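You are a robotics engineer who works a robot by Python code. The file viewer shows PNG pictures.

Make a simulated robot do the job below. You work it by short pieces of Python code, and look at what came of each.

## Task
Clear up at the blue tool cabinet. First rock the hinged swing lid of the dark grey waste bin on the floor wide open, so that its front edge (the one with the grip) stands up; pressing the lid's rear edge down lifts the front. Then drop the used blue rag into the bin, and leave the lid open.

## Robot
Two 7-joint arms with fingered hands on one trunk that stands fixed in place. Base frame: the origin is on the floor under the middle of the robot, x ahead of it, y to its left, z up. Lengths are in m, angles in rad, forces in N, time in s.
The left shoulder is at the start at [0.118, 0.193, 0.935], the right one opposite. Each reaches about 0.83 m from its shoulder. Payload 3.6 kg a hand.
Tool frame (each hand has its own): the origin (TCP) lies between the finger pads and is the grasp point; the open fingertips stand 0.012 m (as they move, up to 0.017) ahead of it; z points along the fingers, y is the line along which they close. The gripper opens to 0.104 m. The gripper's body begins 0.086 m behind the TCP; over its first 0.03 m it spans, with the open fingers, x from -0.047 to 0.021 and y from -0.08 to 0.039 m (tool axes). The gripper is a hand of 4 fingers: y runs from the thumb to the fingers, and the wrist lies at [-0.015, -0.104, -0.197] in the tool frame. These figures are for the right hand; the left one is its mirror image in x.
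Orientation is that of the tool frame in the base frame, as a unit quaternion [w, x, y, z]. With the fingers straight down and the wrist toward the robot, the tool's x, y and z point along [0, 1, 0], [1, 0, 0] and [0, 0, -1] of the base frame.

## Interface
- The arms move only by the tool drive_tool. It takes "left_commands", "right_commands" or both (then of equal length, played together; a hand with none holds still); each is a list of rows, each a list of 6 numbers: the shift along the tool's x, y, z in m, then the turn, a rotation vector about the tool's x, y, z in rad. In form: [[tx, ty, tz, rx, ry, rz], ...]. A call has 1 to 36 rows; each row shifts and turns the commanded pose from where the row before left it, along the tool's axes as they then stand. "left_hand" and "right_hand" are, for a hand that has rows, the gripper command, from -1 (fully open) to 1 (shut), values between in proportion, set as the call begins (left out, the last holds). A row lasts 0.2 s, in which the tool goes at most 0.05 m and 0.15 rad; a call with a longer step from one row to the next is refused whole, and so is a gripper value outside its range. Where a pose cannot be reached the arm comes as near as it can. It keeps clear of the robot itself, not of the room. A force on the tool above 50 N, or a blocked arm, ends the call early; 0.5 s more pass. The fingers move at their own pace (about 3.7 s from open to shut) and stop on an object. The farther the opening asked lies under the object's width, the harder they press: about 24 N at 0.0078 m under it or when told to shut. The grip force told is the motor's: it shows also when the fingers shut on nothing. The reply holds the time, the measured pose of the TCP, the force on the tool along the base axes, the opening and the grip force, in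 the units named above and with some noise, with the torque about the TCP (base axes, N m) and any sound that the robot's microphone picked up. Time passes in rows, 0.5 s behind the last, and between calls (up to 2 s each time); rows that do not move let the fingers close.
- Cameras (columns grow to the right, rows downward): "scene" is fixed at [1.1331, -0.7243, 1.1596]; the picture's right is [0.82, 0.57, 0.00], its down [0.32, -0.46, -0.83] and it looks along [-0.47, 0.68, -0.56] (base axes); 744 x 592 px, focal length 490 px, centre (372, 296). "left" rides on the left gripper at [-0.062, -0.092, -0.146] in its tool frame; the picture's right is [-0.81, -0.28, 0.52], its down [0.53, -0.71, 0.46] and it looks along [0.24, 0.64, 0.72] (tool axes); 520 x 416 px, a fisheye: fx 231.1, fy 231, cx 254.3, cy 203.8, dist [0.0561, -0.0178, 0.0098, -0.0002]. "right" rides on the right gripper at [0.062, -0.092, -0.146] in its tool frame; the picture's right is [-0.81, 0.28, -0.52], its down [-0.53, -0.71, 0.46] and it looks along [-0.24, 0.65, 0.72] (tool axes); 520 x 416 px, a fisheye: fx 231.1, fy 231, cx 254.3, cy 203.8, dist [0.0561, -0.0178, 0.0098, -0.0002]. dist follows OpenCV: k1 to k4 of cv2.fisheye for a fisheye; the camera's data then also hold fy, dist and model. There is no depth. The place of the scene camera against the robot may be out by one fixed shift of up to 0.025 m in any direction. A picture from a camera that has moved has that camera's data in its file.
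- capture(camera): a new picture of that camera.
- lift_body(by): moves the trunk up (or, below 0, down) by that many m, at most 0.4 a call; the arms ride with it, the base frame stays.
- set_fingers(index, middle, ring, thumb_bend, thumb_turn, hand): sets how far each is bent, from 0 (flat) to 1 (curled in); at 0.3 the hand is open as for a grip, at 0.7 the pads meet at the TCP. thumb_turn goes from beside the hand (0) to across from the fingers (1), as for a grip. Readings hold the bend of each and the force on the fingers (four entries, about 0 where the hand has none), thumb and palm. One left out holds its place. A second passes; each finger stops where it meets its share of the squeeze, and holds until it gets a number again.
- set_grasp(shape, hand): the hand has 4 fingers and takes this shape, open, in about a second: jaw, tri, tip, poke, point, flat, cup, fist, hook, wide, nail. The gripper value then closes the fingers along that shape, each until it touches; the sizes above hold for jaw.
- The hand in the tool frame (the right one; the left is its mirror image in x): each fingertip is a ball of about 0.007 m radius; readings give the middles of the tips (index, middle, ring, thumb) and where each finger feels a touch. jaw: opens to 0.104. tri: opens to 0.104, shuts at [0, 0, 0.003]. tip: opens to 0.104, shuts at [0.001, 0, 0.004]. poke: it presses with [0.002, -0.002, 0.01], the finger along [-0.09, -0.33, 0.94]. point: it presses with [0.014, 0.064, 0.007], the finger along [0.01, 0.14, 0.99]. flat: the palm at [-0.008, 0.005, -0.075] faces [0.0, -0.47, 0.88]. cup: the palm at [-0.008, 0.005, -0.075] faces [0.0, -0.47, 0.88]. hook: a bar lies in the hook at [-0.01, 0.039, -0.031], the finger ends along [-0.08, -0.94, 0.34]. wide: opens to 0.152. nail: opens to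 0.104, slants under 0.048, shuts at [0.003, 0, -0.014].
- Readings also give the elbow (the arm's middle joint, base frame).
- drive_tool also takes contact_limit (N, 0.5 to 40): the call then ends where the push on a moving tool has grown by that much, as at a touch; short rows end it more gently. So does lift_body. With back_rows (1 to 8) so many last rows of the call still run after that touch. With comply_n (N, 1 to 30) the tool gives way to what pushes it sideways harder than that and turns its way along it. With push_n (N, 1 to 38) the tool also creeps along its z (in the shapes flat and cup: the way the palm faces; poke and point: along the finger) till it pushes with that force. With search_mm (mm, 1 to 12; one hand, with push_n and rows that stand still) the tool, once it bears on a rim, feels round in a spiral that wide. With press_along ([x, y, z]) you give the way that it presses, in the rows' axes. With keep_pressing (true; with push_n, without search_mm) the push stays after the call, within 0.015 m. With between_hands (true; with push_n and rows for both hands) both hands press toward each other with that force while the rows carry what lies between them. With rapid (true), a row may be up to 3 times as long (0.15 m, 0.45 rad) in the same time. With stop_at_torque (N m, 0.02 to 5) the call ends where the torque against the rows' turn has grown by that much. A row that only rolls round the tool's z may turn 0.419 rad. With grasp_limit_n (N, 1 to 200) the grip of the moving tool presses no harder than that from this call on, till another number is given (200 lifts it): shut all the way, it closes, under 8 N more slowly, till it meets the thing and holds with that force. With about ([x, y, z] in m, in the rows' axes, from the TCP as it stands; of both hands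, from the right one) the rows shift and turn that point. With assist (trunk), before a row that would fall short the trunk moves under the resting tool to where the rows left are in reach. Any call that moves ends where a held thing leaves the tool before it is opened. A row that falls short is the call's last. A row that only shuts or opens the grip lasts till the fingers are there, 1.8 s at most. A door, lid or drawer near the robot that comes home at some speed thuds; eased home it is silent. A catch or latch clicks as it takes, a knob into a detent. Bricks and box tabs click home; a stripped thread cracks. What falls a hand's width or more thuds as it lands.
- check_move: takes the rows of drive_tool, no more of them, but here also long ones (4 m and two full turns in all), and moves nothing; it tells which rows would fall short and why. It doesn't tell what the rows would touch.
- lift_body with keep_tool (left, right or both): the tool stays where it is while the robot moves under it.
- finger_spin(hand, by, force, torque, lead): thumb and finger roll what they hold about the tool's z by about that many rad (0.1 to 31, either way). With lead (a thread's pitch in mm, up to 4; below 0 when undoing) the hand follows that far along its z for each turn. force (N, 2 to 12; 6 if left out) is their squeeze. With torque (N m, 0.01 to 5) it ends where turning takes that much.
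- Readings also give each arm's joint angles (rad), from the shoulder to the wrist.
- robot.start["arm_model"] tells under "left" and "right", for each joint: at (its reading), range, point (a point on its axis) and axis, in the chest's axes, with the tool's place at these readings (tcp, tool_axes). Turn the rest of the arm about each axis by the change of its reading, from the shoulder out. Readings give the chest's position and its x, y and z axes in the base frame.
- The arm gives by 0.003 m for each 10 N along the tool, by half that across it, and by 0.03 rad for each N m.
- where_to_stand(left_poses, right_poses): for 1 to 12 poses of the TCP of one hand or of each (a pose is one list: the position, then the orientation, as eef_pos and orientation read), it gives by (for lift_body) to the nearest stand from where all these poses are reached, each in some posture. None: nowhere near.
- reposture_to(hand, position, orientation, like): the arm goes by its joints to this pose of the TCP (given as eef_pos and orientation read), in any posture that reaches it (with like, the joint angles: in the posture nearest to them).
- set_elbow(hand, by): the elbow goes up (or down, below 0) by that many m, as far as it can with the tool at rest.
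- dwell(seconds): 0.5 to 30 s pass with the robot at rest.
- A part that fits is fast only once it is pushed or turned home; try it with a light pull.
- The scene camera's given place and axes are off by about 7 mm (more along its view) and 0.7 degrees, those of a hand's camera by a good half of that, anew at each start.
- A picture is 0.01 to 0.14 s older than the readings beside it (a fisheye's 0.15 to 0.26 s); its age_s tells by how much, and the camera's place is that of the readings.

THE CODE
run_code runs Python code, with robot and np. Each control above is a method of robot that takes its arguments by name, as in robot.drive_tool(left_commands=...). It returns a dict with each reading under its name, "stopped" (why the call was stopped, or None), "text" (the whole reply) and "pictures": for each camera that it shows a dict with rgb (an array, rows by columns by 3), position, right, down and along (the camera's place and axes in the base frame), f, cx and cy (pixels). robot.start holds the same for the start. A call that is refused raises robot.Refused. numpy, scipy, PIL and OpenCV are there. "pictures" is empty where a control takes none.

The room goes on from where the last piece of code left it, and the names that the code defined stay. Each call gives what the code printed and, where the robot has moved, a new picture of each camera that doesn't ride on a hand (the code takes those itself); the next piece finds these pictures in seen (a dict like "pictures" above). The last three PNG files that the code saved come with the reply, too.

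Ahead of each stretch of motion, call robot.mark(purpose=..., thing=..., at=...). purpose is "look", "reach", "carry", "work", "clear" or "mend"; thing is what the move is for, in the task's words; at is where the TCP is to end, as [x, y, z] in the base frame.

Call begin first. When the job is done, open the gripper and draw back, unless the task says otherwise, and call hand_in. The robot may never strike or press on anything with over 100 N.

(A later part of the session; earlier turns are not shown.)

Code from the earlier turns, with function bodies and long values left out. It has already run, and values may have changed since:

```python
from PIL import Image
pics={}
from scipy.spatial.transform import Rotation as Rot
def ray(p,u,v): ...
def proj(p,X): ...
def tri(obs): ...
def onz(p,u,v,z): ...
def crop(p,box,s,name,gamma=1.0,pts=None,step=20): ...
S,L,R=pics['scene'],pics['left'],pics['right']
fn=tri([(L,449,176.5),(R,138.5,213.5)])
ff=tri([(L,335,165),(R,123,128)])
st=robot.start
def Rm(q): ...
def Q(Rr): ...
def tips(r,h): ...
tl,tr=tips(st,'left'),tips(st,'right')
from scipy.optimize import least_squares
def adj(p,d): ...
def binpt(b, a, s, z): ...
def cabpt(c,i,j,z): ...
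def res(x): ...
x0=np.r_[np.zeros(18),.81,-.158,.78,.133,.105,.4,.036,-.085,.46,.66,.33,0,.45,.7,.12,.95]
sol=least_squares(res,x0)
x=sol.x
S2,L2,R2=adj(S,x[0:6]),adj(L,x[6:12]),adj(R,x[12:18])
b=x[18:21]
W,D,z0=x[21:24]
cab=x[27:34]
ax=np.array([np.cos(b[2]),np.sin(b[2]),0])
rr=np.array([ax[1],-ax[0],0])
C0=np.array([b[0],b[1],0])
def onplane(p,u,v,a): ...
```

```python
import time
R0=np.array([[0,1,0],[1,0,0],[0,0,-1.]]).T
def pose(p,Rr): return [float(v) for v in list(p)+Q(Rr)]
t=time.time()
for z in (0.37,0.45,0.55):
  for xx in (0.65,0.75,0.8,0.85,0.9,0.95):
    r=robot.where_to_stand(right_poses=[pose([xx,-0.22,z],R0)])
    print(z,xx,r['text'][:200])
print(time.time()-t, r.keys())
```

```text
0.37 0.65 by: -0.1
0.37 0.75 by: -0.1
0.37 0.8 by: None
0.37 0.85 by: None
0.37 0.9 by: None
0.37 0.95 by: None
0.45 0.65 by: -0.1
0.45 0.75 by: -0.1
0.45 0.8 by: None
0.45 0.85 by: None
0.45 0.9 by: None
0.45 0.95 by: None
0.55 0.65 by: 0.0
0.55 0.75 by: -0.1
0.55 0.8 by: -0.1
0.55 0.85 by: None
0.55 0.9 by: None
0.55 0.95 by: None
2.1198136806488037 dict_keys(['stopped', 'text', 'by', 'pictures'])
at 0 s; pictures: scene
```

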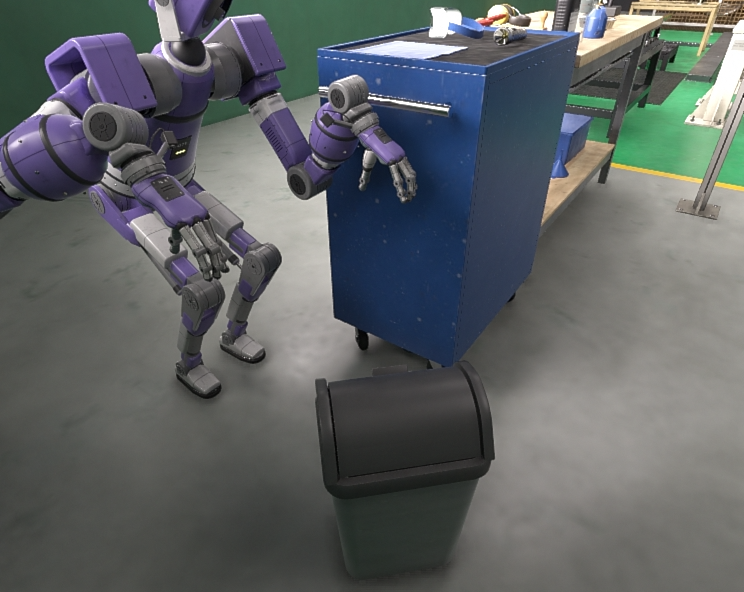

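```python
AM=robot.start['arm_model']
def fk(h,q,ch=None,full=False):
    m=AM[h];Rr=np.eye(3);t=np.zeros(3);pts=[]
    for i in range(7):
        a=np.array(m['axis'][i]);a=a/np.linalg.norm(a);p=np.array(m['point'][i])
        pts.append(Rr@p+t)
        Ri=Rot.from_rotvec(a*(q[i]-m['at'][i])).as_matrix()
        t=t+Rr@(p-Ri@p);Rr=Rr@Ri
    P=Rr@np.array(m['tcp'])+t;O=Rr@np.array(m['tool_axes']).T;pts=np.array(pts)
    if ch is not None:
        P=ch[0]+ch[1]@P;O=ch[1]@O;pts=ch[0]+pts@ch[1].T
    return (P,O,pts) if full else (P,O)
def chest(r): return (np.array(r['chest position']),np.array(r['chest axes']).T)
for h in('left','right'):print(fk(h,st[h+'_joint angles'],chest(st),True))
def row(p0,Ra,p1,Rb): return [float(v) for v in np.r_[Ra.T@(np.array(p1)-p0),Rot.from_matrix(Ra.T@Rb).as_rotvec()]]
pr,Rr0=np.array(st['right_eef_pos']),Rm(st['right_orientation'])
for z in (0.25,0.37,0.45,0.6):
  for xx in (0.7,0.75,0.78,0.8,0.82,0.85,0.88):
    r=robot.check_move(right_commands=[row(pr,Rr0,[xx,-0.22,z],R0)])
    print(z,xx,r['text'][:400].replace('\n',' | '))
print(r.keys())
```

```text
, -0.248, 0.249], [0.761, -0.22, 0.247]]
0.25 0.85 right hand would fall short: row 1 (row 1: the arm is stretched; short by 0.214 m and 0.0 rad; no clear posture reaches the last pose from here; with assist the robot looks for a place from which the rows are in reach) | right fingertips at the last pose, as now bent (base frame): [[0.908, -0.214, 0.246], [0.909, -0.231, 0.245], [0.909, -0.248, 0.249], [0.791, -0.22, 0.247]]
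0.25 0.88 right hand would fall short: row 1 (row 1: the arm is stretched; short by 0.239 m and 0.0 rad; no clear posture reaches the last pose from here; with assist the robot looks for a place from which the rows are in reach) | right fingertips at the last pose, as now bent (base frame): [[0.938, -0.214, 0.246], [0.939, -0.231, 0.245], [0.939, -0.248, 0.249], [0.821, -0.22, 0.247]]
0.37 0.7 right hand would fall short: row 1 (row 1: the arm is stretched; short by 0.003 m and 0.0 rad; the last pose is in reach with the trunk moved by -0.05 m; with assist the robot looks for a place from which the rows are in reach) | right fingertips at the last pose, as now bent (base frame): [[0.758, -0.214, 0.366], [0.759, -0.231, 0.365], [0.759, -0.248, 0.369], [0.641, -0.22, 0.367]]
0.37 0.75 right hand would fall short: row 1 (row 1: the arm is stretched; short by 0.049 m and 0.0 rad; the last pose is in reach with the trunk moved by -0.15 m; with assist the robot looks for a place from which the rows are in reach) | right fingertips at the last pose, as now bent (base frame): [[0.808, -0.214, 0.366], [0.809, -0.231, 0.365], [0.809, -0.248, 0.369], [0.691, -0.22, 0.367]]
0.37 0.78 right hand would fall short: row 1 (row 1: the arm is stretched; short by 0.077 m and 0.0 rad; the last pose is in reach with the trunk moved by -0.1 m; with assist the robot looks for a place from which the rows are in reach) | right fingertips at the last pose, as now bent (base frame): [[0.838, -0.214, 0.366], [0.839, -0.231, 0.365], [0.839, -0.248, 0.369], [0.721, -0.22, 0.367]]
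0.37 0.8 right hand would fall short: row 1 (row 1: the arm is stretched; short by 0.094 m and 0.0 rad; the last pose is in reach with the trunk moved by -0.15 m; with assist the robot looks for a place from which the rows are in reach) | right fingertips at the last pose, as now bent (base frame): [[0.858, -0.214, 0.366], [0.859, -0.231, 0.365], [0.859, -0.248, 0.369], [0.741, -0.22, 0.367]]
0.37 0.82 right hand would fall short: row 1 (row 1: the arm is stretched; short by 0.113 m and 0.0 rad; the last pose is in reach with the trunk moved by -0.15 m; with assist the robot looks for a place from which the rows are in reach) | right fingertips at the last pose, as now bent (base frame): [[0.878, -0.214, 0.366], [0.879, -0.231, 0.365], [0.879, -0.248, 0.369], [0.761, -0.22, 0.367]]
0.37 0.85 right hand would fall short: row 1 (row 1: the arm is stretched; short by 0.14 m and 0.0 rad; no clear posture reaches the last pose from here; with assist the robot looks for a place from which the rows are in reach) | right fingertips at the last pose, as now bent (base frame): [[0.908, -0.214, 0.366], [0.909, -0.231, 0.365], [0.909, -0.248, 0.369], [0.791, -0.22, 0.367]]
0.37 0.88 right hand would fall short: row 1 (row 1: the arm is stretched; short by 0.167 m and 0.0 rad; no clear posture reaches the last pose from here; with assist the robot looks for a place from which the rows are in reach) | right fingertips at the last pose, as now bent (base frame): [[0.938, -0.214, 0.366], [0.939, -0.231, 0.365], [0.939, -0.248, 0.369], [0.821, -0.22, 0.367]]
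0.45 0.7 every row is in reach | right fingertips at the last pose, as now bent (base frame): [[0.758, -0.214, 0.446], [0.759, -0.231, 0.445], [0.759, -0.248, 0.449], [0.641, -0.22, 0.447]]
0.45 0.75 every row is in reach | right fingertips at the last pose, as now bent (base frame): [[0.808, -0.214, 0.446], [0.809, -0.231, 0.445], [0.809, -0.248, 0.449], [0.691, -0.22, 0.447]]
0.45 0.78 right hand would fall short: row 1 (row 1: the arm is stretched; short by 0.03 m and 0.0 rad; the last pose is in reach with the trunk moved by -0.1 m; with assist the robot looks for a place from which the rows are in reach) | right fingertips at the last pose, as now bent (base frame): [[0.838, -0.214, 0.446], [0.839, -0.231, 0.445], [0.839, -0.248, 0.449], [0.721, -0.22, 0.447]]
0.45 0.8 right hand would fall short: row 1 (row 1: the arm is stretched; short by 0.049 m and 0.0 rad; the last pose is in reach with the trunk moved by -0.15 m; with assist the robot looks for a place from which the rows are in reach) | right fingertips at the last pose, as now bent (base frame): [[0.858, -0.214, 0.446], [0.859, -0.231, 0.445], [0.859, -0.248, 0.449], [0.741, -0.22, 0.447]]
0.45 0.82 right hand would fall short: row 1 (row 1: the arm is stretched; short by 0.069 m and 0.0 rad; the last pose is in reach with the trunk moved by -0.1 m; with assist the robot looks for a place from which the rows are in reach) | right fingertips at the last pose, as now bent (base frame): [[0.878, -0.214, 0.446], [0.879, -0.231, 0.445], [0.879, -0.248, 0.449], [0.761, -0.22, 0.447]]
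0.45 0.85 right hand would fall short: row 1 (row 1: the arm is stretched; short by 0.098 m and 0.0 rad; the last pose is in reach with the trunk moved by -0.15 m; with assist the robot looks for a place from which the rows are in reach) | right fingertips at the last pose, as now bent (base frame): [[0.908, -0.214, 0.446], [0.909, -0.231, 0.445], [0.909, -0.248, 0.449], [0.791, -0.22, 0.447]]
0.45 0.88 right hand would fall short: row 1 (row 1: the arm is stretched; short by 0.127 m and 0.0 rad; no clear posture reaches the last pose from here; with assist the robot looks for a place from which the rows are in reach) | right fingertips at the last pose, as now bent (base frame): [[0.938, -0.214, 0.446], [0.939, -0.231, 0.445], [0.939, -0.248, 0.449], [0.821, -0.22, 0.447]]
0.6 0.7 every row is in reach | right fingertips at the last pose, as now bent (base frame): [[0.758, -0.214, 0.596], [0.759, -0.231, 0.595], [0.759, -0.248, 0.599], [0.641, -0.22, 0.597]]
0.6 0.75 every row is in reach | right fingertips at the last pose, as now bent (base frame): [[0.808, -0.214, 0.596], [0.809, -0.231, 0.595], [0.809, -0.248, 0.599], [0.691, -0.22, 0.597]]
0.6 0.78 every row is in reach | right fingertips at the last pose, as now bent (base frame): [[0.838, -0.214, 0.596], [0.839, -0.231, 0.595], [0.839, -0.248, 0.599], [0.721, -0.22, 0.597]]
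0.6 0.8 every row is in reach | right fingertips at the last pose, as now bent (base frame): [[0.858, -0.214, 0.596], [0.859, -0.231, 0.595], [0.859, -0.248, 0.599], [0.741, -0.22, 0.597]]
0.6 0.82 right hand would fall short: row 1 (row 1: the arm is stretched; short by 0.012 m and 0.0 rad; the last pose is in reach with the trunk moved by -0.15 m; with assist the robot looks for a place from which the rows are in reach) | right fingertips at the last pose, as now bent (base frame): [[0.878, -0.214, 0.596], [0.879, -0.231, 0.595], [0.879, -0.248, 0.599], [0.761, -0.22, 0.597]]
0.6 0.85 right hand would fall short: row 1 (row 1: the arm is stretched; short by 0.044 m and 0.0 rad; the last pose is in reach with the trunk moved by -0.1 m; with assist the robot looks for a place from which the rows are in reach) | right fingertips at the last pose, as now bent (base frame): [[0.908, -0.214, 0.596], [0.909, -0.231, 0.595], [0.909, -0.248, 0.599], [0.791, -0.22, 0.597]]
0.6 0.88 right hand would fall short: row 1 (row 1: the arm is stretched; short by 0.075 m and 0.0 rad; no clear posture reaches the last pose from here; with assist the robot looks for a place from which the rows are in reach) | right fingertips at the last pose, as now bent (base frame): [[0.938, -0.214, 0.596], [0.939, -0.231, 0.595], [0.939, -0.248, 0.599], [0.821, -0.22, 0.597]]
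dict_keys(['stopped', 'text', 'right hand would fall short', 'right fingertips at the last pose, as now bent (base frame)', 'pictures'])
at 0 s; pictures: scene
```

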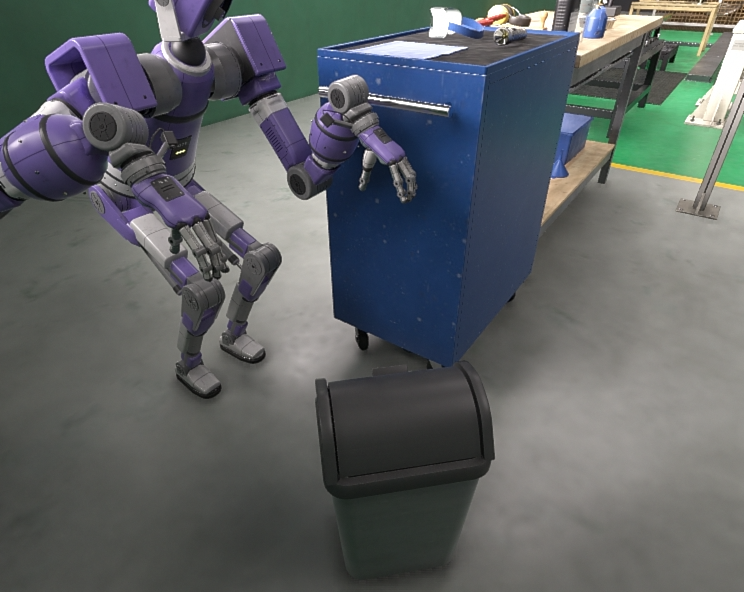

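```python
Sm=dict(S2);M=np.array([1,-1,1.])
for k in('position','right','down','along'):Sm[k]=S2[k]*M
for a_,b_ in [((125,33),(238,16)),((157,107),(252,73)),((114,112),(286,67)),((80,38),(264,15))]:
    print(tri([(Sm,*a_),(S2,*b_)]))
def ony(p,u,v,y):
    o,d=ray(p,u,v);return o+d*(y-o[1])/d[1]
for y in(0.24,0.26,0.28): print(ony(S2,449,111,y),ony(S2,319,91,y))
crop(S,(0,0,400,260),3,'a.png',0.8)
for h in('left','right'):print(fk(h,st[h+'_joint angles'],chest(st),True)[2])
```

```text
(array([0.1726, 0.1419, 1.0446]), [array([-0.6, -2.2]), array([0.4, 1.9])])
(array([0.2041, 0.1345, 0.9218]), [array([-2.2, -6.1]), array([1.6, 5.3])])
(array([0.2197, 0.2325, 0.9285]), [array([-1.2, -3.1]), array([0.7, 2.4])])
(array([0.1687, 0.2266, 1.0425]), [array([-0.3, -1. ]), array([0.2, 0.8])])
[0.6689 0.24   0.8884] [0.314  0.24   0.8875]
[0.659 0.26  0.883] [0.2969 0.26   0.882 ]
[0.6492 0.28   0.8775] [0.2797 0.28   0.8765]
[[0.118  0.1249 0.9343]
 [0.1181 0.1929 0.9343]
 [0.1627 0.1964 0.8521]
 [0.2927 0.2012 0.6742]
 [0.3625 0.1902 0.7402]
 [0.4568 0.1685 0.9104]
 [0.4898 0.1685 0.8665]]
[[ 0.118  -0.1243  0.9343]
 [ 0.118  -0.1923  0.9343]
 [ 0.1282 -0.2802  0.904 ]
 [ 0.1804 -0.4845  0.8399]
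 [ 0.2655 -0.4512  0.8713]
 [ 0.4047 -0.3351  0.9456]
 [ 0.4379 -0.3352  0.9017]]
at 0 s; pictures: a.png
```

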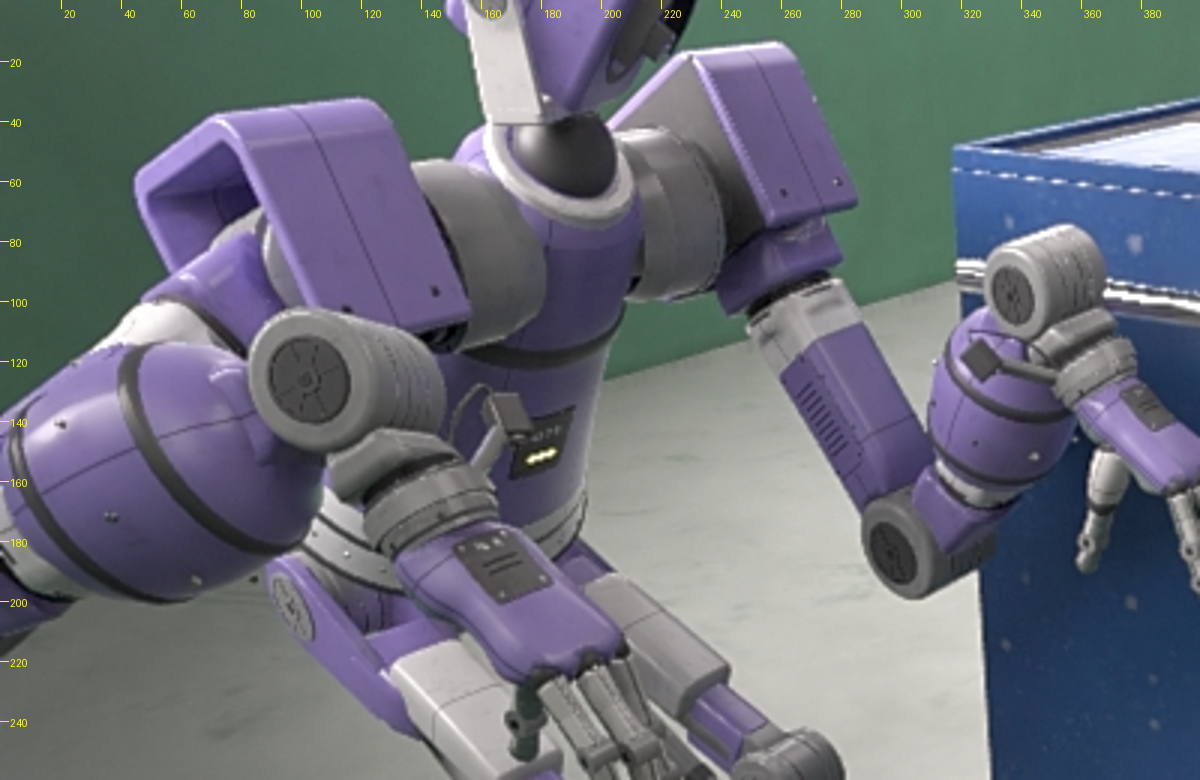

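```python
pl,Rl0=np.array(st['left_eef_pos']),Rm(st['left_orientation'])
def toolL(X): v=Rl0.T@(X-pl); return v*[-1,1,1]
for n,(u,v),y in [('idx knuckle',(391,162),.143),('idx pip',(397,183),.143),('idx dip',(401,193),.145),('mid knuckle',(399,158),.165),('mid pip',(410,178),.165),('thumb mcp',(367,148),.150),('thumb ip',(367,169),.152),('hand base',(364,128),.168),('wrist',(347,93),.168)]:
    print(n,toolL(ony(S2,u,v,y)))
def toolR(X): return Rr0.T@(X-pr)
# mirror-triangulate left & right hand in tool frame
def cam_in_tool(p,P,Rr,mir):
    q=dict(p);m=np.array([-1,1,1.]) if mir else 1
    q['position']=(Rr.T@(p['position']-P))*m
    for k in('right','down','along'):q[k]=(Rr.T@p[k])*m
    return q
SL,SR=cam_in_tool(S2,pl,Rl0,True),cam_in_tool(S2,pr,Rr0,False)
for n,a_,b_ in [('idxk',(391,162),(206,216)),('midk',(399,158),(195,220)),('ringk',(404,155),(181,225)),('idxpip',(397,182.5),(219,256)),('midpip',(410,178),(213,249))]:
    print(n,tri([(SL,*a_),(SR,*b_)]))
```

```text
idx knuckle [ 0.0104  0.0267 -0.0774]
idx pip [ 0.0104  0.0432 -0.0335]
idx dip [ 0.0084  0.053  -0.0118]
mid knuckle [-0.0116  0.0331 -0.0811]
mid pip [-0.0116  0.0628 -0.0421]
thumb mcp [ 0.0034 -0.0414 -0.0938]
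thumb ip [ 0.0014 -0.0435 -0.0448]
hand base [-0.0146 -0.0618 -0.13  ]
wrist [-0.0146 -0.1061 -0.1982]
idxk (array([ 0.0135,  0.0292, -0.0778]), [array([0.2, 0.4]), array([-0.3, -0.6])])
midk (array([-0.0102,  0.0342, -0.0813]), [array([0.1, 0.2]), array([-0.1, -0.3])])
ringk (array([-0.0336,  0.0323, -0.0816]), [array([-0., -0.]), array([0.1, 0.1])])
idxpip (array([ 0.006 ,  0.0458, -0.0244]), [array([2., 4.]), array([-3.4, -5.3])])
midpip (array([-0.0108,  0.0637, -0.0417]), [array([0.2, 0.4]), array([-0.3, -0.5])])
at 0 s; pictures: none, as the robot has not moved
```

```python
from scipy.optimize import minimize
def seg(a,b_,r0,r1=None,n=5):
    r1=r0 if r1 is None else r1
    return [list(np.array(a)+(np.array(b_)-a)*t)+[r0+(r1-r0)*t] for t in np.linspace(0,1,n)]
WR=np.array([-.015,-.104,-.197])
TIPS=np.array([[.006,.059,.003],[-.011,.059,.004],[-.028,.06,0]])
body=[]
for k in([.012,.029,-.078],[-.011,.034,-.081],[-.034,.032,-.081]):
    body+=seg(k,[k[0]*.6-.006,-.055,-.128],.013,.022,7)
body+=seg([.012,.029,-.078],[.009,.045,-.033],.009,n=4)+seg([-.011,.034,-.081],[-.011,.063,-.042],.009,n=4)+seg([-.034,.032,-.081],[-.031,.061,-.042],.009,n=4)
body+=seg([-.015,-.062,-.135],WR,.032,.04,3)+[[.062,-.092,-.146,.018]]
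body+=seg([.01,-.04,-.1],[.04,.03,-.06],.02,.008,5)
body=np.array(body)
Rlid,zc=0.1146,0.3795
def tobin(X): X=np.atleast_2d(X)-C0; return np.c_[X@ax,X@rr,X[:,2]]
def d_lid(Pb,th,zp):
    s,z=Pb[:,1],Pb[:,2]-zp;c,sn=np.cos(th),np.sin(th)
    s0=c*s-sn*z;z1=sn*s+c*z+zp-zc
    an=np.clip(np.arctan2(s0,z1),-1.32,1.32)
    d=np.hypot(s0-Rlid*np.sin(an),z1-Rlid*np.cos(an))
    ins=(np.hypot(s0,z1)<Rlid)&(abs(an)<1.32)
    da=np.maximum(abs(Pb[:,0])-W,0)
    return np.where(ins&(da==0),-d,np.hypot(np.where(ins,0,d),da))
def box2(u,v): return np.hypot(np.maximum(u,0),np.maximum(v,0))+np.minimum(np.maximum(u,v),0)
def d_bin(Pb):
    rim=box2(abs(abs(Pb[:,1])-.125)-.013,Pb[:,2]-.41)
    ch=box2(abs(abs(Pb[:,0])-.145)-.012,np.hypot(Pb[:,1],np.maximum(Pb[:,2]-zc,0))-.128)
    return np.minimum(rim,ch)
def lidpt(an,th,zp,off=0.007):
    s,z=(Rlid+off)*np.sin(an),(Rlid+off)*np.cos(an)+zc-zp;c,sn=np.cos(th),np.sin(th)
    return c*s+sn*z,-sn*s+c*z+zp
SH=np.array([.173,-.193,.767])
up=np.array([0,0,1.])
def handR(yaw,lean,roll):
    # wrist-tip line down, back of the hand to the rear; then yaw, lean wrist to -a, roll wrist to rear
    l=np.array([0,.632,.775]);n=np.array([0,.775,-.632]);T=np.c_[[1,0,0],n,l]
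    B=np.c_[np.cross(rr,-up),rr,-up]
    Rr=B@T.T
    Rr=Rot.from_rotvec(ax*roll).as_matrix()@Rot.from_rotvec(rr*lean).as_matrix()@Rot.from_rotvec(up*yaw).as_matrix()@Rr
    return Rot.from_matrix(Rr).as_matrix()
def evalp(v,th,zp,an):
    a,yaw,lean,roll=v;Rr=handR(yaw,lean,roll)
    off=.007
    for i in range(2):
        s,z=lidpt(an,th,zp,off);P=binpt(b,a,s,z)-Rr@TIPS[1]
        off+=.007-d_lid(tobin(P+TIPS@Rr.T),th,zp).min()
    Pb=tobin(P+body[:,:3]@Rr.T)
    c1=(d_lid(Pb,th,zp)-body[:,3]).min();c2=min((d_bin(Pb)-body[:,3]).min(),d_bin(tobin(P+TIPS@Rr.T)).min()-.007)
    return c1,c2,np.linalg.norm(P+Rr@WR-SH),P,Rr
print(tobin(handR(0,.3,.2)@(WR-TIPS[1])+C0))
from scipy.optimize import differential_evolution
for zp in(.42,.45,.47):
  for an in(.65,.85):
    for th in(0,.6,1.0,1.35):
        def f(v):
            c1,c2,d,_,_=evalp(v,th,zp,an);return -min(c1+.005,c2,.595-d)
        o=differential_evolution(f,[(-.11,.02),(-.3,1.2),(-.2,.7),(-.7,.4)],seed=0,maxiter=25,popsize=10,polish=False)
        print(zp,an,th,o.x,np.array(evalp(o.x,th,zp,an)[:3]),np.round(lidpt(an,th,zp),3))
```

```text
[[-0.0803  0.0496  0.241 ]]
0.42 0.65 0 [-0.0612  0.1518  0.563  -0.131 ] [0.0369 0.043  0.5511] [0.074 0.476]
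0.42 0.65 0.6 [-0.0635 -0.124   0.0649 -0.4704] [0.0131 0.0175 0.5727] [0.093 0.425]
0.42 0.65 1.0 [-0.068  -0.2723  0.1149 -0.3582] [0.006  0.0107 0.5828] [0.087 0.388]
0.42 0.65 1.35 [-0.0538 -0.2581  0.3128 -0.1274] [-0.0091 -0.0043  0.5986] [0.071 0.361]
0.42 0.85 0 [-0.0543 -0.0847  0.4805 -0.2518] [0.0335 0.0412 0.5564] [0.091 0.46 ]
0.42 0.85 0.6 [-0.0213 -0.1835  0.2142 -0.5741] [0.0019 0.0063 0.5751] [0.098 0.401]
0.42 0.85 1.0 [-0.0565 -0.2621  0.2619 -0.2668] [-0.0068 -0.0019  0.5867] [0.083 0.365]
0.42 0.85 1.35 [-0.1084 -0.2353  0.7     0.1591] [ 0.003  -0.0208  0.5997] [0.059 0.34 ]
0.45 0.65 0 [-0.0612  0.1518  0.563  -0.131 ] [0.0369 0.043  0.5511] [0.074 0.476]
0.45 0.65 0.6 [-0.0195 -0.2965  0.4904 -0.2721] [0.0251 0.0302 0.565 ] [0.076 0.43 ]
0.45 0.65 1.0 [-0.0259 -0.2952  0.4267 -0.176 ] [0.0126 0.018  0.5771] [0.062 0.402]
0.45 0.65 1.35 [-0.0491 -0.2288  0.3004 -0.044 ] [0.0002 0.0075 0.5896] [0.042 0.384]
0.45 0.85 0 [-0.0543 -0.0847  0.4805 -0.2518] [0.0335 0.0412 0.5564] [0.091 0.46 ]
0.45 0.85 0.6 [-0.038  -0.2685  0.329  -0.2946] [0.0156 0.0205 0.5744] [0.081 0.406]
0.45 0.85 1.0 [-0.0476 -0.2427  0.2785 -0.1582] [0.004  0.0097 0.5859] [0.058 0.378]
0.45 0.85 1.35 [-0.0537 -0.2547  0.3189  0.0615] [-0.0103 -0.0054  0.6005] [0.03  0.363]
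0.47 0.65 0 [-0.0612  0.1518  0.563  -0.131 ] [0.0369 0.043  0.5511] [0.074 0.476]
0.47 0.65 0.6 [-0.0258 -0.2898  0.4256 -0.2383] [0.0262 0.032  0.5633] [0.064 0.434]
0.47 0.65 1.0 [-0.0198 -0.2962  0.4595 -0.106 ] [0.0155 0.0219 0.5745] [0.045 0.411]
0.47 0.65 1.35 [-0.0317 -0.2049  0.4253  0.0504] [0.0058 0.0114 0.5839] [0.022 0.4  ]
0.47 0.85 0 [-0.0543 -0.0847  0.4805 -0.2518] [0.0335 0.0412 0.5564] [0.091 0.46 ]
0.47 0.85 0.6 [-0.0317 -0.2993  0.3576 -0.2619] [0.0178 0.0238 0.5714] [0.07 0.41]
0.47 0.85 1.0 [-0.0388 -0.292   0.315  -0.0999] [0.0076 0.015  0.5823] [0.041 0.388]
0.47 0.85 1.35 [-0.042  -0.2173  0.3803  0.1315] [-0.0041  0.0008  0.5942] [0.01  0.379]
at 0 s; pictures: none, as the robot has not moved
```

```python
from scipy.spatial.transform import Slerp
from scipy.interpolate import CubicSpline, PchipInterpolator
last=robot.capture(camera='scene')
print([k for k in last.keys()])
last=st
def cur(h,r=None):
    r=r or last;return np.array(r[h+'_eef_pos']),Rm(r[h+'_orientation'])
def ease(n):
    w=np.ones(n)
    if n>=4: w[0]=w[-1]=.55
    return np.r_[0,np.cumsum(w)/w.sum()]
def path(keys,n=None,v=.04,w=.125):
    Ps=np.array([k[0] for k in keys]);Rs=Rot.from_matrix([k[1] for k in keys])
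    d=[max(np.linalg.norm(Ps[i+1]-Ps[i])/v,(Rs[i].inv()*Rs[i+1]).magnitude()/w,1e-3) for i in range(len(keys)-1)]
    T=np.r_[0,np.cumsum(d)]
    if n is None: n=int(np.ceil(T[-1]))+1
    t=np.clip(ease(n)*T[-1],0,T[-1])
    P=PchipInterpolator(T,Ps)(t);Rr=Slerp(T,Rs)(t).as_matrix()
    return list(zip(P,Rr))
def rows(ps): return [row(*ps[i],*ps[i+1]) for i in range(len(ps)-1)]
def show(r,hs=('left','right')):
    print('t',r['t'],'stopped',r['stopped'],'chest',r.get('chest position'),r.get('trunk travel left (down, up)'))
    for h in hs: print(' ',h,r[h+'_eef_pos'],r[h+'_orientation'],'F',r[h+'_force'],'elbow',r[h+'_elbow'],'q',r[h+'_joint angles'],'ff',r[h+'_finger forces'],'gap',r[h+'_finger_gap'])
    ex=[k for k in r if k not in st]
    for k in ex: print('  ',k,r[k])
def do(f,**k):
    global last
    last=f(**k);show(last);return last
Rp=handR(-.2,.45,-.25)
tipA=np.array([.785,-.245,.725]);PA=tipA-Rp@TIPS[1]
print(PA,Rp,np.linalg.norm(PA+Rp@WR-[.118,-.193,.934]))
pR=path([cur('right'),(PA,Rp)]);n=len(pR)-1
pL=path([cur('left'),(np.array([.63,.09,.70]),Rl0)],n)
print(n,robot.check_move(left_commands=rows(pL),right_commands=rows(pR))['text'])
```

```text
['stopped', 'text', 'taken', 'pictures']
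[ 0.75   -0.2093  0.7585] [[ 0.6924  0.7213  0.0142]
 [ 0.554  -0.5442  0.63  ]
 [ 0.4622 -0.4284 -0.7765]] 0.5517457849178588
10 every row is in reach
left fingertips at the last pose, as now bent (base frame): [[0.687, 0.084, 0.698], [0.688, 0.101, 0.697], [0.689, 0.118, 0.701], [0.57, 0.09, 0.699]]
right fingertips at the last pose, as now bent (base frame): [[0.796, -0.235, 0.733], [0.785, -0.245, 0.724], [0.773, -0.256, 0.72], [0.708, -0.175, 0.781]]
at 0 s; pictures: scene
```

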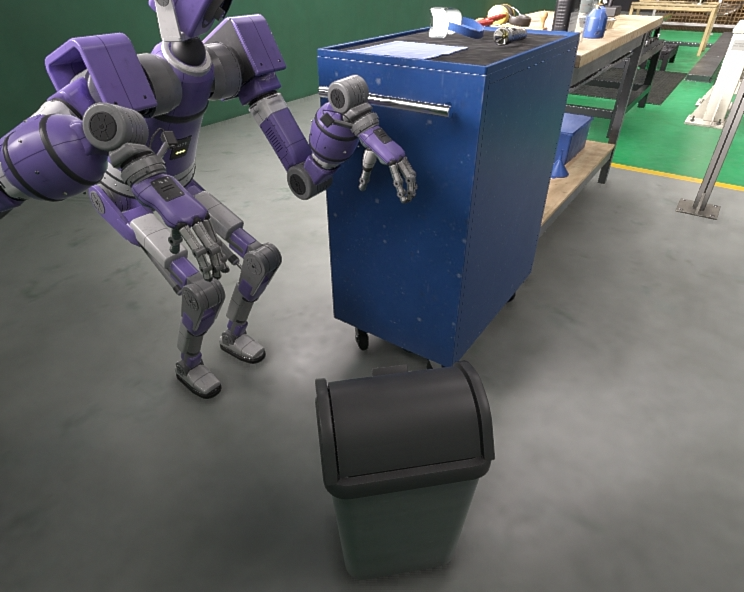

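```python
robot.mark(purpose='reach',thing="rear edge of the waste bin's swing lid",at=[float(v) for v in PA-[0,0,.165]])
do(robot.set_fingers,hand='right',thumb_turn=0.0,thumb_bend=0.1)
rl,rrw=rows(pL),rows(pR)
do(robot.drive_tool,left_commands=rl[:3],right_commands=rrw[:3])
if last['left_elbow'][1]<0.21 and not last['stopped']:
    do(robot.drive_tool,left_commands=rl[3:],right_commands=rrw[3:])
print(last['right_fingertips'],last['right_bend'])
```

```text
t 1.3 stopped None chest [0.103, 0.0003, 0.9475] [-0.167, 0.369]
  left [0.5616, 0.1536, 0.714] [0.0, 0.707, 0.707, 0.0] F [0.4, 0.1, 0.1] elbow [0.2924, 0.2022, 0.6742] q [1.22, 0.037, -0.108, 2.138, 0.023, -1.988, 0.122] ff [0.1, 0.0, 0.0, 0.1, 0.0, 0.1] gap 0.1039
  right [0.5095, -0.3211, 0.7502] [0.0, 0.707, 0.708, 0.0] F [0.2, -0.1, 0.6] elbow [0.1802, -0.4854, 0.8419] q [1.049, 1.222, -0.099, 2.217, 1.04, -1.445, 0.639] ff [0.0, 0.0, 0.0, 0.1, 0.1, 0.0] gap 0.1266
   left_mean force [0.19, -0.01, 0.13]
   right_mean force [-0.14, 0.24, -0.38]
t 2.4 stopped None chest [0.1028, 0.0003, 0.9477] [-0.167, 0.369]
  left [0.58, 0.1344, 0.711] [-0.001, 0.707, 0.707, 0.0] F [0.1, 0.4, 0.2] elbow [0.3044, 0.2122, 0.6884] q [1.267, 0.082, -0.204, 2.049, 0.065, -1.936, 0.234] ff [0.1, 0.0, 0.0, 0.0, 0.0, 0.0] gap 0.1039
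  right [0.575, -0.2876, 0.752] [-0.09, 0.773, 0.627, 0.038] F [-0.3, -0.3, 0.3] elbow [0.2643, -0.44, 0.8082] q [1.417, 0.935, -0.34, 1.951, 0.944, -1.632, 0.78] ff [0.0, 0.0, 0.0, 0.1, 0.0, 0.1] gap 0.1409
   left joints allow a turn about the tool's z of [3.665, -1.047]
   right joints allow a turn about the tool's z of [2.793, -2.443]
[[0.0057, 0.0583, 0.0037], [-0.0108, 0.0587, 0.0045], [-0.0278, 0.0589, 0.0007], [0.0926, -0.0585, -0.0507]] [0.3, 0.3, 0.3, 0.08, 0.24]
at 2 s; pictures: scene
```

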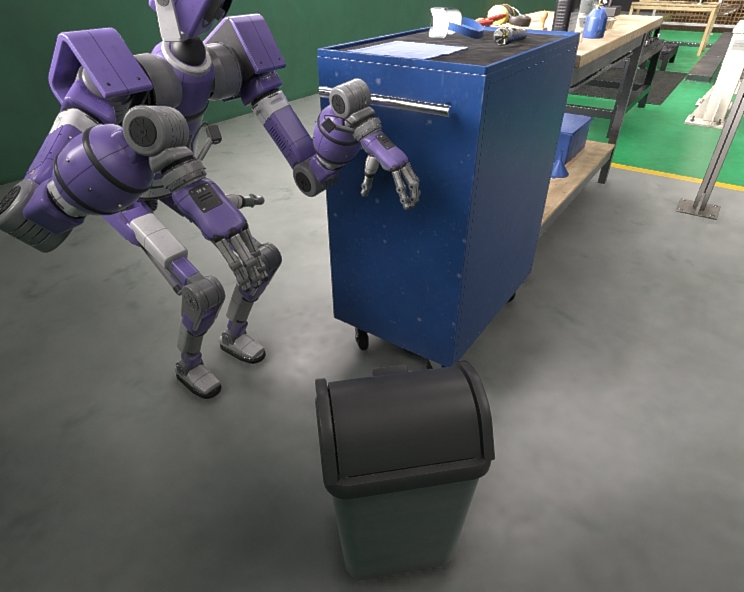

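```python
def jac(h,q,ch):
    P,O=fk(h,q,ch);J=np.zeros((6,7))
    for i in range(7):
        q2=np.array(q,float);q2[i]+=1e-5;P2,O2=fk(h,q2,ch)
        J[:3,i]=(P2-P)/1e-5;J[3:,i]=Rot.from_matrix(O2@O.T).as_rotvec()/1e-5
    return J
def ik(h,q,ch,P,O,it=6):
    q=np.array(q,float)
    for i in range(it):
        p,o=fk(h,q,ch);e=np.r_[P-p,Rot.from_matrix(O@o.T).as_rotvec()]
        if np.linalg.norm(e)<1e-4:break
        J=jac(h,q,ch);q+=J.T@np.linalg.solve(J@J.T+1e-5*np.eye(6),e)
    return q
for h,ps in(('left',pL),('right',pR)):
    q=np.array(st[h+'_joint angles']);ch=chest(st)
    for i,(P,O) in enumerate(ps):
        q=ik(h,q,ch,P,O)
        if i in(3,10):print(h,i,q,fk(h,q,ch,True)[2][3])
    print('obs',last[h+'_joint angles'],last[h+'_elbow'],'null',np.linalg.svd(jac(h,last[h+'_joint angles'],ch))[2][-1])
print(last['text'])
```

```text
left 3 [ 1.2545  0.0092 -0.1482  2.0506 -0.0083 -1.9379  0.1455] [0.3015 0.1914 0.6802]
left 10 [ 1.3481 -0.066  -0.2227  1.8027 -0.0705 -1.7981  0.2062] [0.3235 0.1658 0.6991]
obs [1.267, 0.082, -0.204, 2.049, 0.065, -1.936, 0.234] [0.3044, 0.2122, 0.6884] null [ 0.1048  0.5042 -0.3629 -0.0001  0.5046  0.0358  0.5893]
right 3 [ 1.4226  0.9462 -0.3447  1.9477  0.9554 -1.6219  0.7798] [ 0.2618 -0.4396  0.8064]
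right 10 [ 1.8759  0.4184 -0.4569  1.0256  0.7712 -1.547   1.1053] [ 0.3941 -0.3073  0.8408]
obs [1.417, 0.935, -0.34, 1.951, 0.944, -1.632, 0.78] [0.2643, -0.44, 0.8082] null [ 0.2711  0.4556 -0.5831  0.0002  0.3318  0.4197  0.3045]
t: 2.4
left_eef_pos: [0.58, 0.1344, 0.711]
left_orientation: [-0.001, 0.707, 0.707, 0.0]
left_force: [0.1, 0.4, 0.2]
left_torque: [-0.05, -0.04, 0.0]
left_finger_gap: 0.1039
left_gripper_force: 0.1
left_shape: jaw
left_bend: [0.3, 0.3, 0.3, 0.3, 0.97]
left_finger forces: [0.1, 0.0, 0.0, 0.0, 0.0, 0.0]
left_fingertips: [[-0.0066, 0.0577, 0.0029], [0.0119, 0.0587, 0.004], [0.028, 0.0601, -0.0002], [0.0002, -0.0589, 0.0013]]
left_joint angles: [1.267, 0.082, -0.204, 2.049, 0.065, -1.936, 0.234]
left_elbow: [0.3044, 0.2122, 0.6884]
right_eef_pos: [0.575, -0.2876, 0.752]
right_orientation: [-0.09, 0.773, 0.627, 0.038]
right_force: [-0.3, -0.3, 0.3]
right_torque: [-0.04, -0.02, 0.03]
right_finger_gap: 0.1409
right_gripper_force: 0.2
right_shape: fingers
right_bend: [0.3, 0.3, 0.3, 0.08, 0.24]
right_finger forces: [0.0, 0.0, 0.0, 0.1, 0.0, 0.1]
right_fingertips: [[0.0057, 0.0583, 0.0037], [-0.0108, 0.0587, 0.0045], [-0.0278, 0.0589, 0.0007], [0.0926, -0.0585, -0.0507]]
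right_joint angles: [1.417, 0.935, -0.34, 1.951, 0.944, -1.632, 0.78]
right_elbow: [0.2643, -0.44, 0.8082]
left joints allow a turn about the tool's z of: [3.665, -1.047]
right joints allow a turn about the tool's z of: [2.793, -2.443]
trunk travel left (down, up): [-0.167, 0.369]
chest position: [0.1028, 0.0003, 0.9477]
chest axes: [[0.7511, 0.0, -0.6602], [0.0, 1.0, 0.0], [0.6602, 0.0, 0.7511]]
at 2 s; pictures: none, as the robot has not moved
```

```python
MID=np.array(AM['left']['range']).mean(1)
def sim(h,q,ch,ps,k=.12):
    q=np.array(q,float);out=[]
    for i,(P,O) in enumerate(ps):
        c=ch[i] if isinstance(ch,list) else ch
        nv=np.linalg.svd(jac(h,q,c))[2][-1];q=q-k*nv*(nv@(q-MID))
        q=ik(h,q,c,P,O);out.append(q.copy())
    return out
for h,ps in(('left',pL),('right',pR)):
    print(sim(h,st[h+'_joint angles'],chest(st),ps[1:4])[-1],last[h+'_joint angles'])
def chp(x,z,pitch): return (np.array([x,0,z]),Rot.from_rotvec([0,pitch,0]).as_matrix())
chlow=chp(.163,.782,1.05);chup=chp(.04,1.15,.33)
for tgt,yaw in [([.63,.09,.70],0),([.60,.03,.74],0),([.60,.03,.74],.4),([.60,.05,.74],.6),([.58,.0,.76],0),([.60,.05,.74],-.3)]:
    O=Rot.from_rotvec([0,0,yaw]).as_matrix()@Rl0;T=np.array(tgt)
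    q=sim('left',last['left_joint angles'],chest(st),path([cur('left'),(T,O)],7)[1:])[-1]
    e1=fk('left',q,chest(st),True)[2][3]
    q2=sim('left',q,chlow,[(T-[0,0,.165],O)]*25)[-1];q3=sim('left',q,chup,[(T+[0,0,.2],O)]*25)[-1]
    print(tgt,yaw,e1,fk('left',q2,chlow,True)[2][3],fk('left',q3,chup,True)[2][3],q2)
```

```text
[ 1.2666  0.0783 -0.197   2.0506  0.0606 -1.9359  0.226 ] [1.267, 0.082, -0.204, 2.049, 0.065, -1.936, 0.234]
[ 1.4247  0.9495 -0.3491  1.9477  0.9578 -1.6188  0.7821] [1.417, 0.935, -0.34, 1.951, 0.944, -1.632, 0.78]
[0.63, 0.09, 0.7] 0 [0.3326 0.2053 0.7062] [0.364  0.2117 0.517 ] [0.3024 0.2123 0.9472] [ 1.6201  0.0949 -0.3681  2.0379  0.0652 -1.9323  0.3981]
[0.6, 0.03, 0.74] 0 [0.3441 0.1611 0.7196] [0.3699 0.1355 0.5277] [0.3076 0.1677 0.9544] [ 1.6569 -0.1455 -0.4198  2.0791 -0.1721 -2.0966  0.3317]
[0.6, 0.03, 0.74] 0.4 [0.3407 0.1221 0.7253] [0.3389 0.0565 0.5363] [0.2956 0.1057 0.9574] [ 1.5819 -0.4175 -0.3664  1.9895 -0.7306 -2.0471  0.3567]
[0.6, 0.05, 0.74] 0.6 [0.3413 0.1174 0.7277] [0.3357 0.0447 0.5413] [0.2951 0.0965 0.9613] [ 1.5794 -0.4638 -0.3222  1.9628 -0.8944 -2.0409  0.4247]
[0.58, 0.0, 0.76] 0 [0.3473 0.1369 0.7281] [0.3657 0.0963 0.5371] [0.3072 0.1421 0.959 ] [ 1.665  -0.2717 -0.4596  2.091  -0.3112 -2.1627  0.2901]
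[0.6, 0.05, 0.74] -0.3 [0.3471 0.2052 0.7207] [0.3923 0.2348 0.5449] [0.3154 0.2349 0.9685] [ 1.7509  0.1784 -0.4744  2.116   0.3872 -1.9884  0.4137]
at 2 s; pictures: none, as the robot has not moved
```

```python
robot.mark(purpose='reach',thing="rear edge of the waste bin's swing lid",at=[float(v) for v in PA-[0,0,.165]])
pR=path([cur('right'),(PA,Rp)],7);pL=path([cur('left'),(np.array([.64,.06,.70]),Rl0)],7)
do(robot.drive_tool,left_commands=rows(pL),right_commands=rows(pR))
if last['left_elbow'][1]<0.205 and not last['stopped']:
    do(robot.lift_body,by=-0.165)
print(last['right_fingertips'],last['right_bend'],last['chest axes'])
def snap(c,s=2,name=None):
    p=robot.capture(camera=c)['pictures'][c]
    if s:
        im=Image.fromarray(p['rgb']);im.resize((im.width*s,im.height*s),Image.LANCZOS).save(name or c+'.png')
    return p
L1=snap('left');R1=snap('right')
```

```text
t 4.3 stopped None chest [0.1017, 0.0005, 0.9495] [-0.167, 0.369]
  left [0.64, 0.0625, 0.7004] [-0.001, 0.707, 0.707, 0.0] F [0.8, 0.4, 0.5] elbow [0.3574, 0.2385, 0.7369] q [1.517, 0.197, -0.593, 1.726, 0.25, -1.74, 0.618] ff [0.0, 0.0, 0.0, 0.0, 0.1, 0.0] gap 0.1039
  right [0.7492, -0.2094, 0.7603] [-0.305, 0.867, 0.369, 0.138] F [-0.1, 0.3, -0.2] elbow [0.391, -0.3084, 0.8394] q [1.868, 0.417, -0.447, 1.037, 0.763, -1.55, 1.107] ff [0.1, 0.0, 0.0, 0.1, 0.0, 0.0] gap 0.1546
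   left joints allow a turn about the tool's z of [2.269, -1.047]
   right joints allow a turn about the tool's z of [0.524, -1.396]
[[0.0057, 0.0583, 0.0037], [-0.0108, 0.0587, 0.0045], [-0.0278, 0.0589, 0.0007], [0.1081, -0.0428, -0.0878]] [0.3, 0.3, 0.3, 0.05, 0.04] [[0.7513, 0.0001, -0.6599], [0.0, 1.0, 0.0], [0.6599, 0.0, 0.7513]]
at 4 s; pictures: scene, left.png, right.png
```

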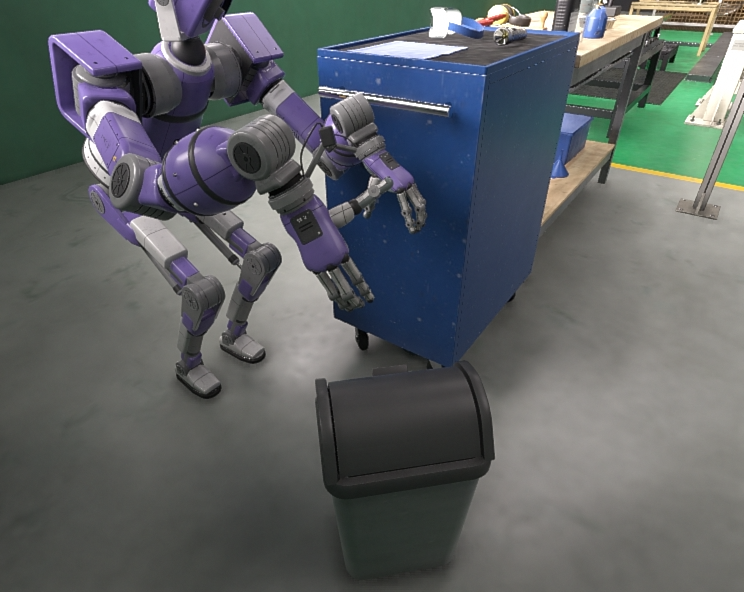

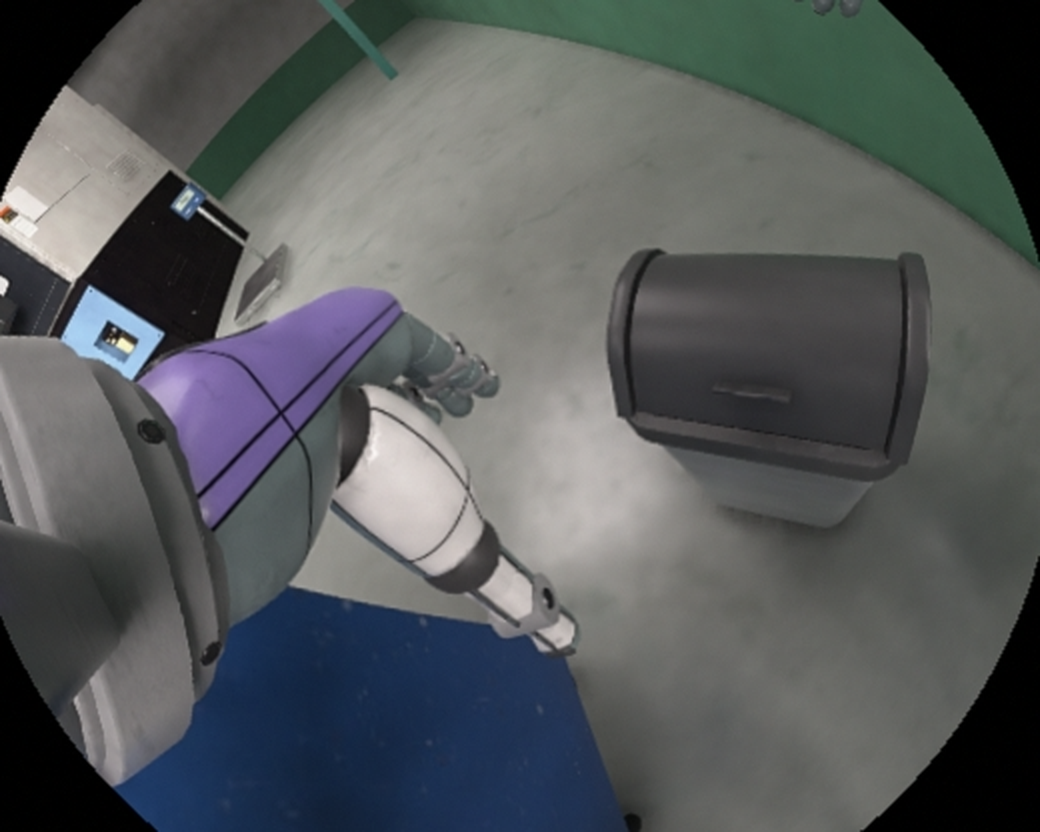

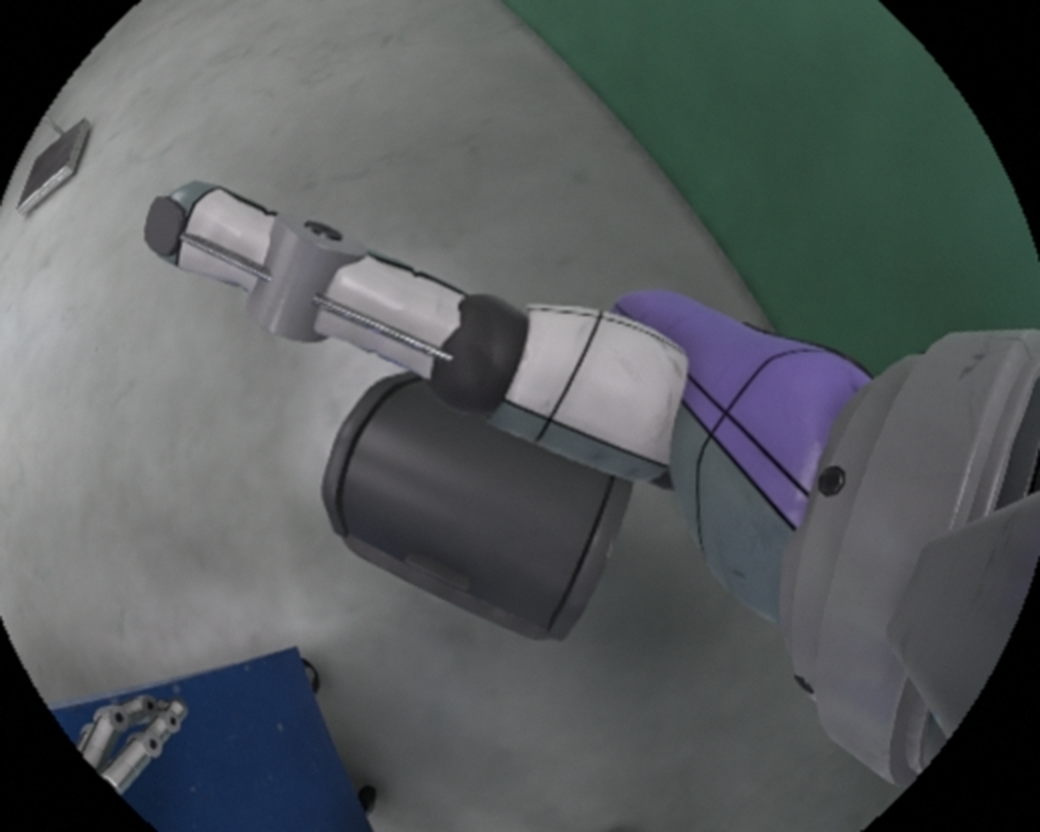

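```python
def swivel(h,q,ch,P,O,amt):
    q=np.array(q,float);n=max(1,int(abs(amt)/.05));prev=None
    for i in range(n):
        nv=np.linalg.svd(jac(h,q,ch))[2][-1]
        if prev is None: nv=nv*np.sign(nv[1]) 
        elif nv@prev<0: nv=-nv
        prev=nv;q=ik(h,q+nv*amt/n,ch,P,O)
    return q
WL=WR*[-1,1,1]
Opark=Rot.from_rotvec([0,-.4,0]).as_matrix()@R0
Ppark=np.array([.52,.075,.885])-Opark@WL
q=sim('left',last['left_joint angles'],chest(last),path([cur('left'),(Ppark,Opark)],5)[1:],k=0)[-1]
print(Ppark)
for amt in(0,-.3,-.5,-.6,-.7,-.9):
    q2=swivel('left',q,chest(last),Ppark,Opark,amt)
    q3=ik('left',q2,chlow,Ppark-[0,0,.165],Opark)
    print(amt,q2,fk('left',q2,chest(last),True)[2][3],q3,fk('left',q3,chlow,True)[2][3])
```

```text
[0.6925 0.06   0.7441]
0 [ 1.4919  0.2413 -0.6451  1.7821  0.021  -1.4192  0.6793] [0.3475 0.2506 0.7322] [ 1.7069  0.2352 -0.6074  2.0215 -0.0393 -1.5719  0.6449] [0.3796 0.2491 0.5359]
-0.3 [ 1.4051  0.107  -0.489   1.7821 -0.0789 -1.4142  0.5064] [0.3337 0.2128 0.7111] [ 1.6196  0.0916 -0.4746  2.0216 -0.1375 -1.556   0.4662] [0.363  0.2078 0.5159]
-0.5 [ 1.3588  0.0087 -0.3903  1.7822 -0.146  -1.4011  0.389 ] [0.3243 0.1847 0.7017] [ 1.5715 -0.0123 -0.3917  2.0216 -0.2024 -1.5352  0.3453] [0.3517 0.1776 0.5077]
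-0.6 [ 1.3392 -0.0425 -0.3421  1.7822 -0.1792 -1.3916  0.33  ] [0.3196 0.1701 0.6986] [ 1.5505 -0.0663 -0.3516  2.0216 -0.2342 -1.5217  0.2846] [0.3461 0.1619 0.5052]
-0.7 [ 1.3218 -0.0948 -0.2946  1.7822 -0.212  -1.38    0.2709] [0.315  0.1551 0.6966] [ 1.5313 -0.1215 -0.3121  2.0216 -0.2653 -1.5062  0.2239] [0.3405 0.1458 0.5039]
-0.9 [ 1.2944 -0.2023 -0.2006  1.7822 -0.2759 -1.3512  0.1529] [0.306  0.1247 0.6961] [ 1.499  -0.2351 -0.2344  2.0216 -0.3253 -1.4694  0.1025] [0.3295 0.1133 0.505 ]
at 4 s; pictures: none, as the robot has not moved
```

```python
q2=swivel('left',q,chest(last),Ppark,Opark,-.6)
robot.mark(purpose='clear',thing="left elbow away from the blue tool cabinet",at=[float(v) for v in Ppark])
do(robot.reposture_to,hand='left',position=[float(v) for v in Ppark],orientation=[float(v) for v in Q(Opark)],like=[float(v) for v in q2])
if last['left_elbow'][1]<0.19 and not last['stopped']:
    robot.mark(purpose='reach',thing="rear edge of the waste bin's swing lid",at=[float(v) for v in PA-[0,0,.165]])
    do(robot.lift_body,by=-0.165)
print(last['right_fingertips'],last['right_bend'],last['chest axes'])
L1=snap('left');R1=snap('right')
```

```text
t 5.3 stopped stopped (left hand): the arm was blocked (forearm on something outside); the commanded pose is now the measured one chest [0.1032, -0.0012, 0.9484] [-0.167, 0.369]
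  left [0.6522, 0.0595, 0.7083] [0.029, 0.704, 0.709, 0.031] F [-0.4, 0.5, -0.4] elbow [0.3598, 0.2488, 0.7461] q [1.539, 0.232, -0.646, 1.742, 0.236, -1.674, 0.672] ff [0.0, 0.0, 0.1, 0.0, 0.1, 0.1] gap 0.104
  right [0.7504, -0.209, 0.7583] [-0.303, 0.868, 0.368, 0.141] F [-0.3, 1.0, 0.0] elbow [0.3935, -0.308, 0.8401] q [1.864, 0.419, -0.447, 1.045, 0.761, -1.55, 1.11] ff [0.1, 0.1, 0.1, 0.1, 0.0, 0.0] gap 0.1546
   the left forearm leant on something, up to 29 N 
   stops so far 1
   stopped (left hand) the arm was blocked (forearm on something outside); the commanded pose is now the measured one
[[0.0057, 0.0583, 0.0037], [-0.0108, 0.0587, 0.0045], [-0.0278, 0.0589, 0.0007], [0.1081, -0.0428, -0.0878]] [0.3, 0.3, 0.3, 0.05, 0.04] [[0.7508, 0.0005, -0.6605], [0.0, 1.0, 0.0008], [0.6605, -0.0006, 0.7508]]
at 5 s; pictures: scene, left.png, right.png
```

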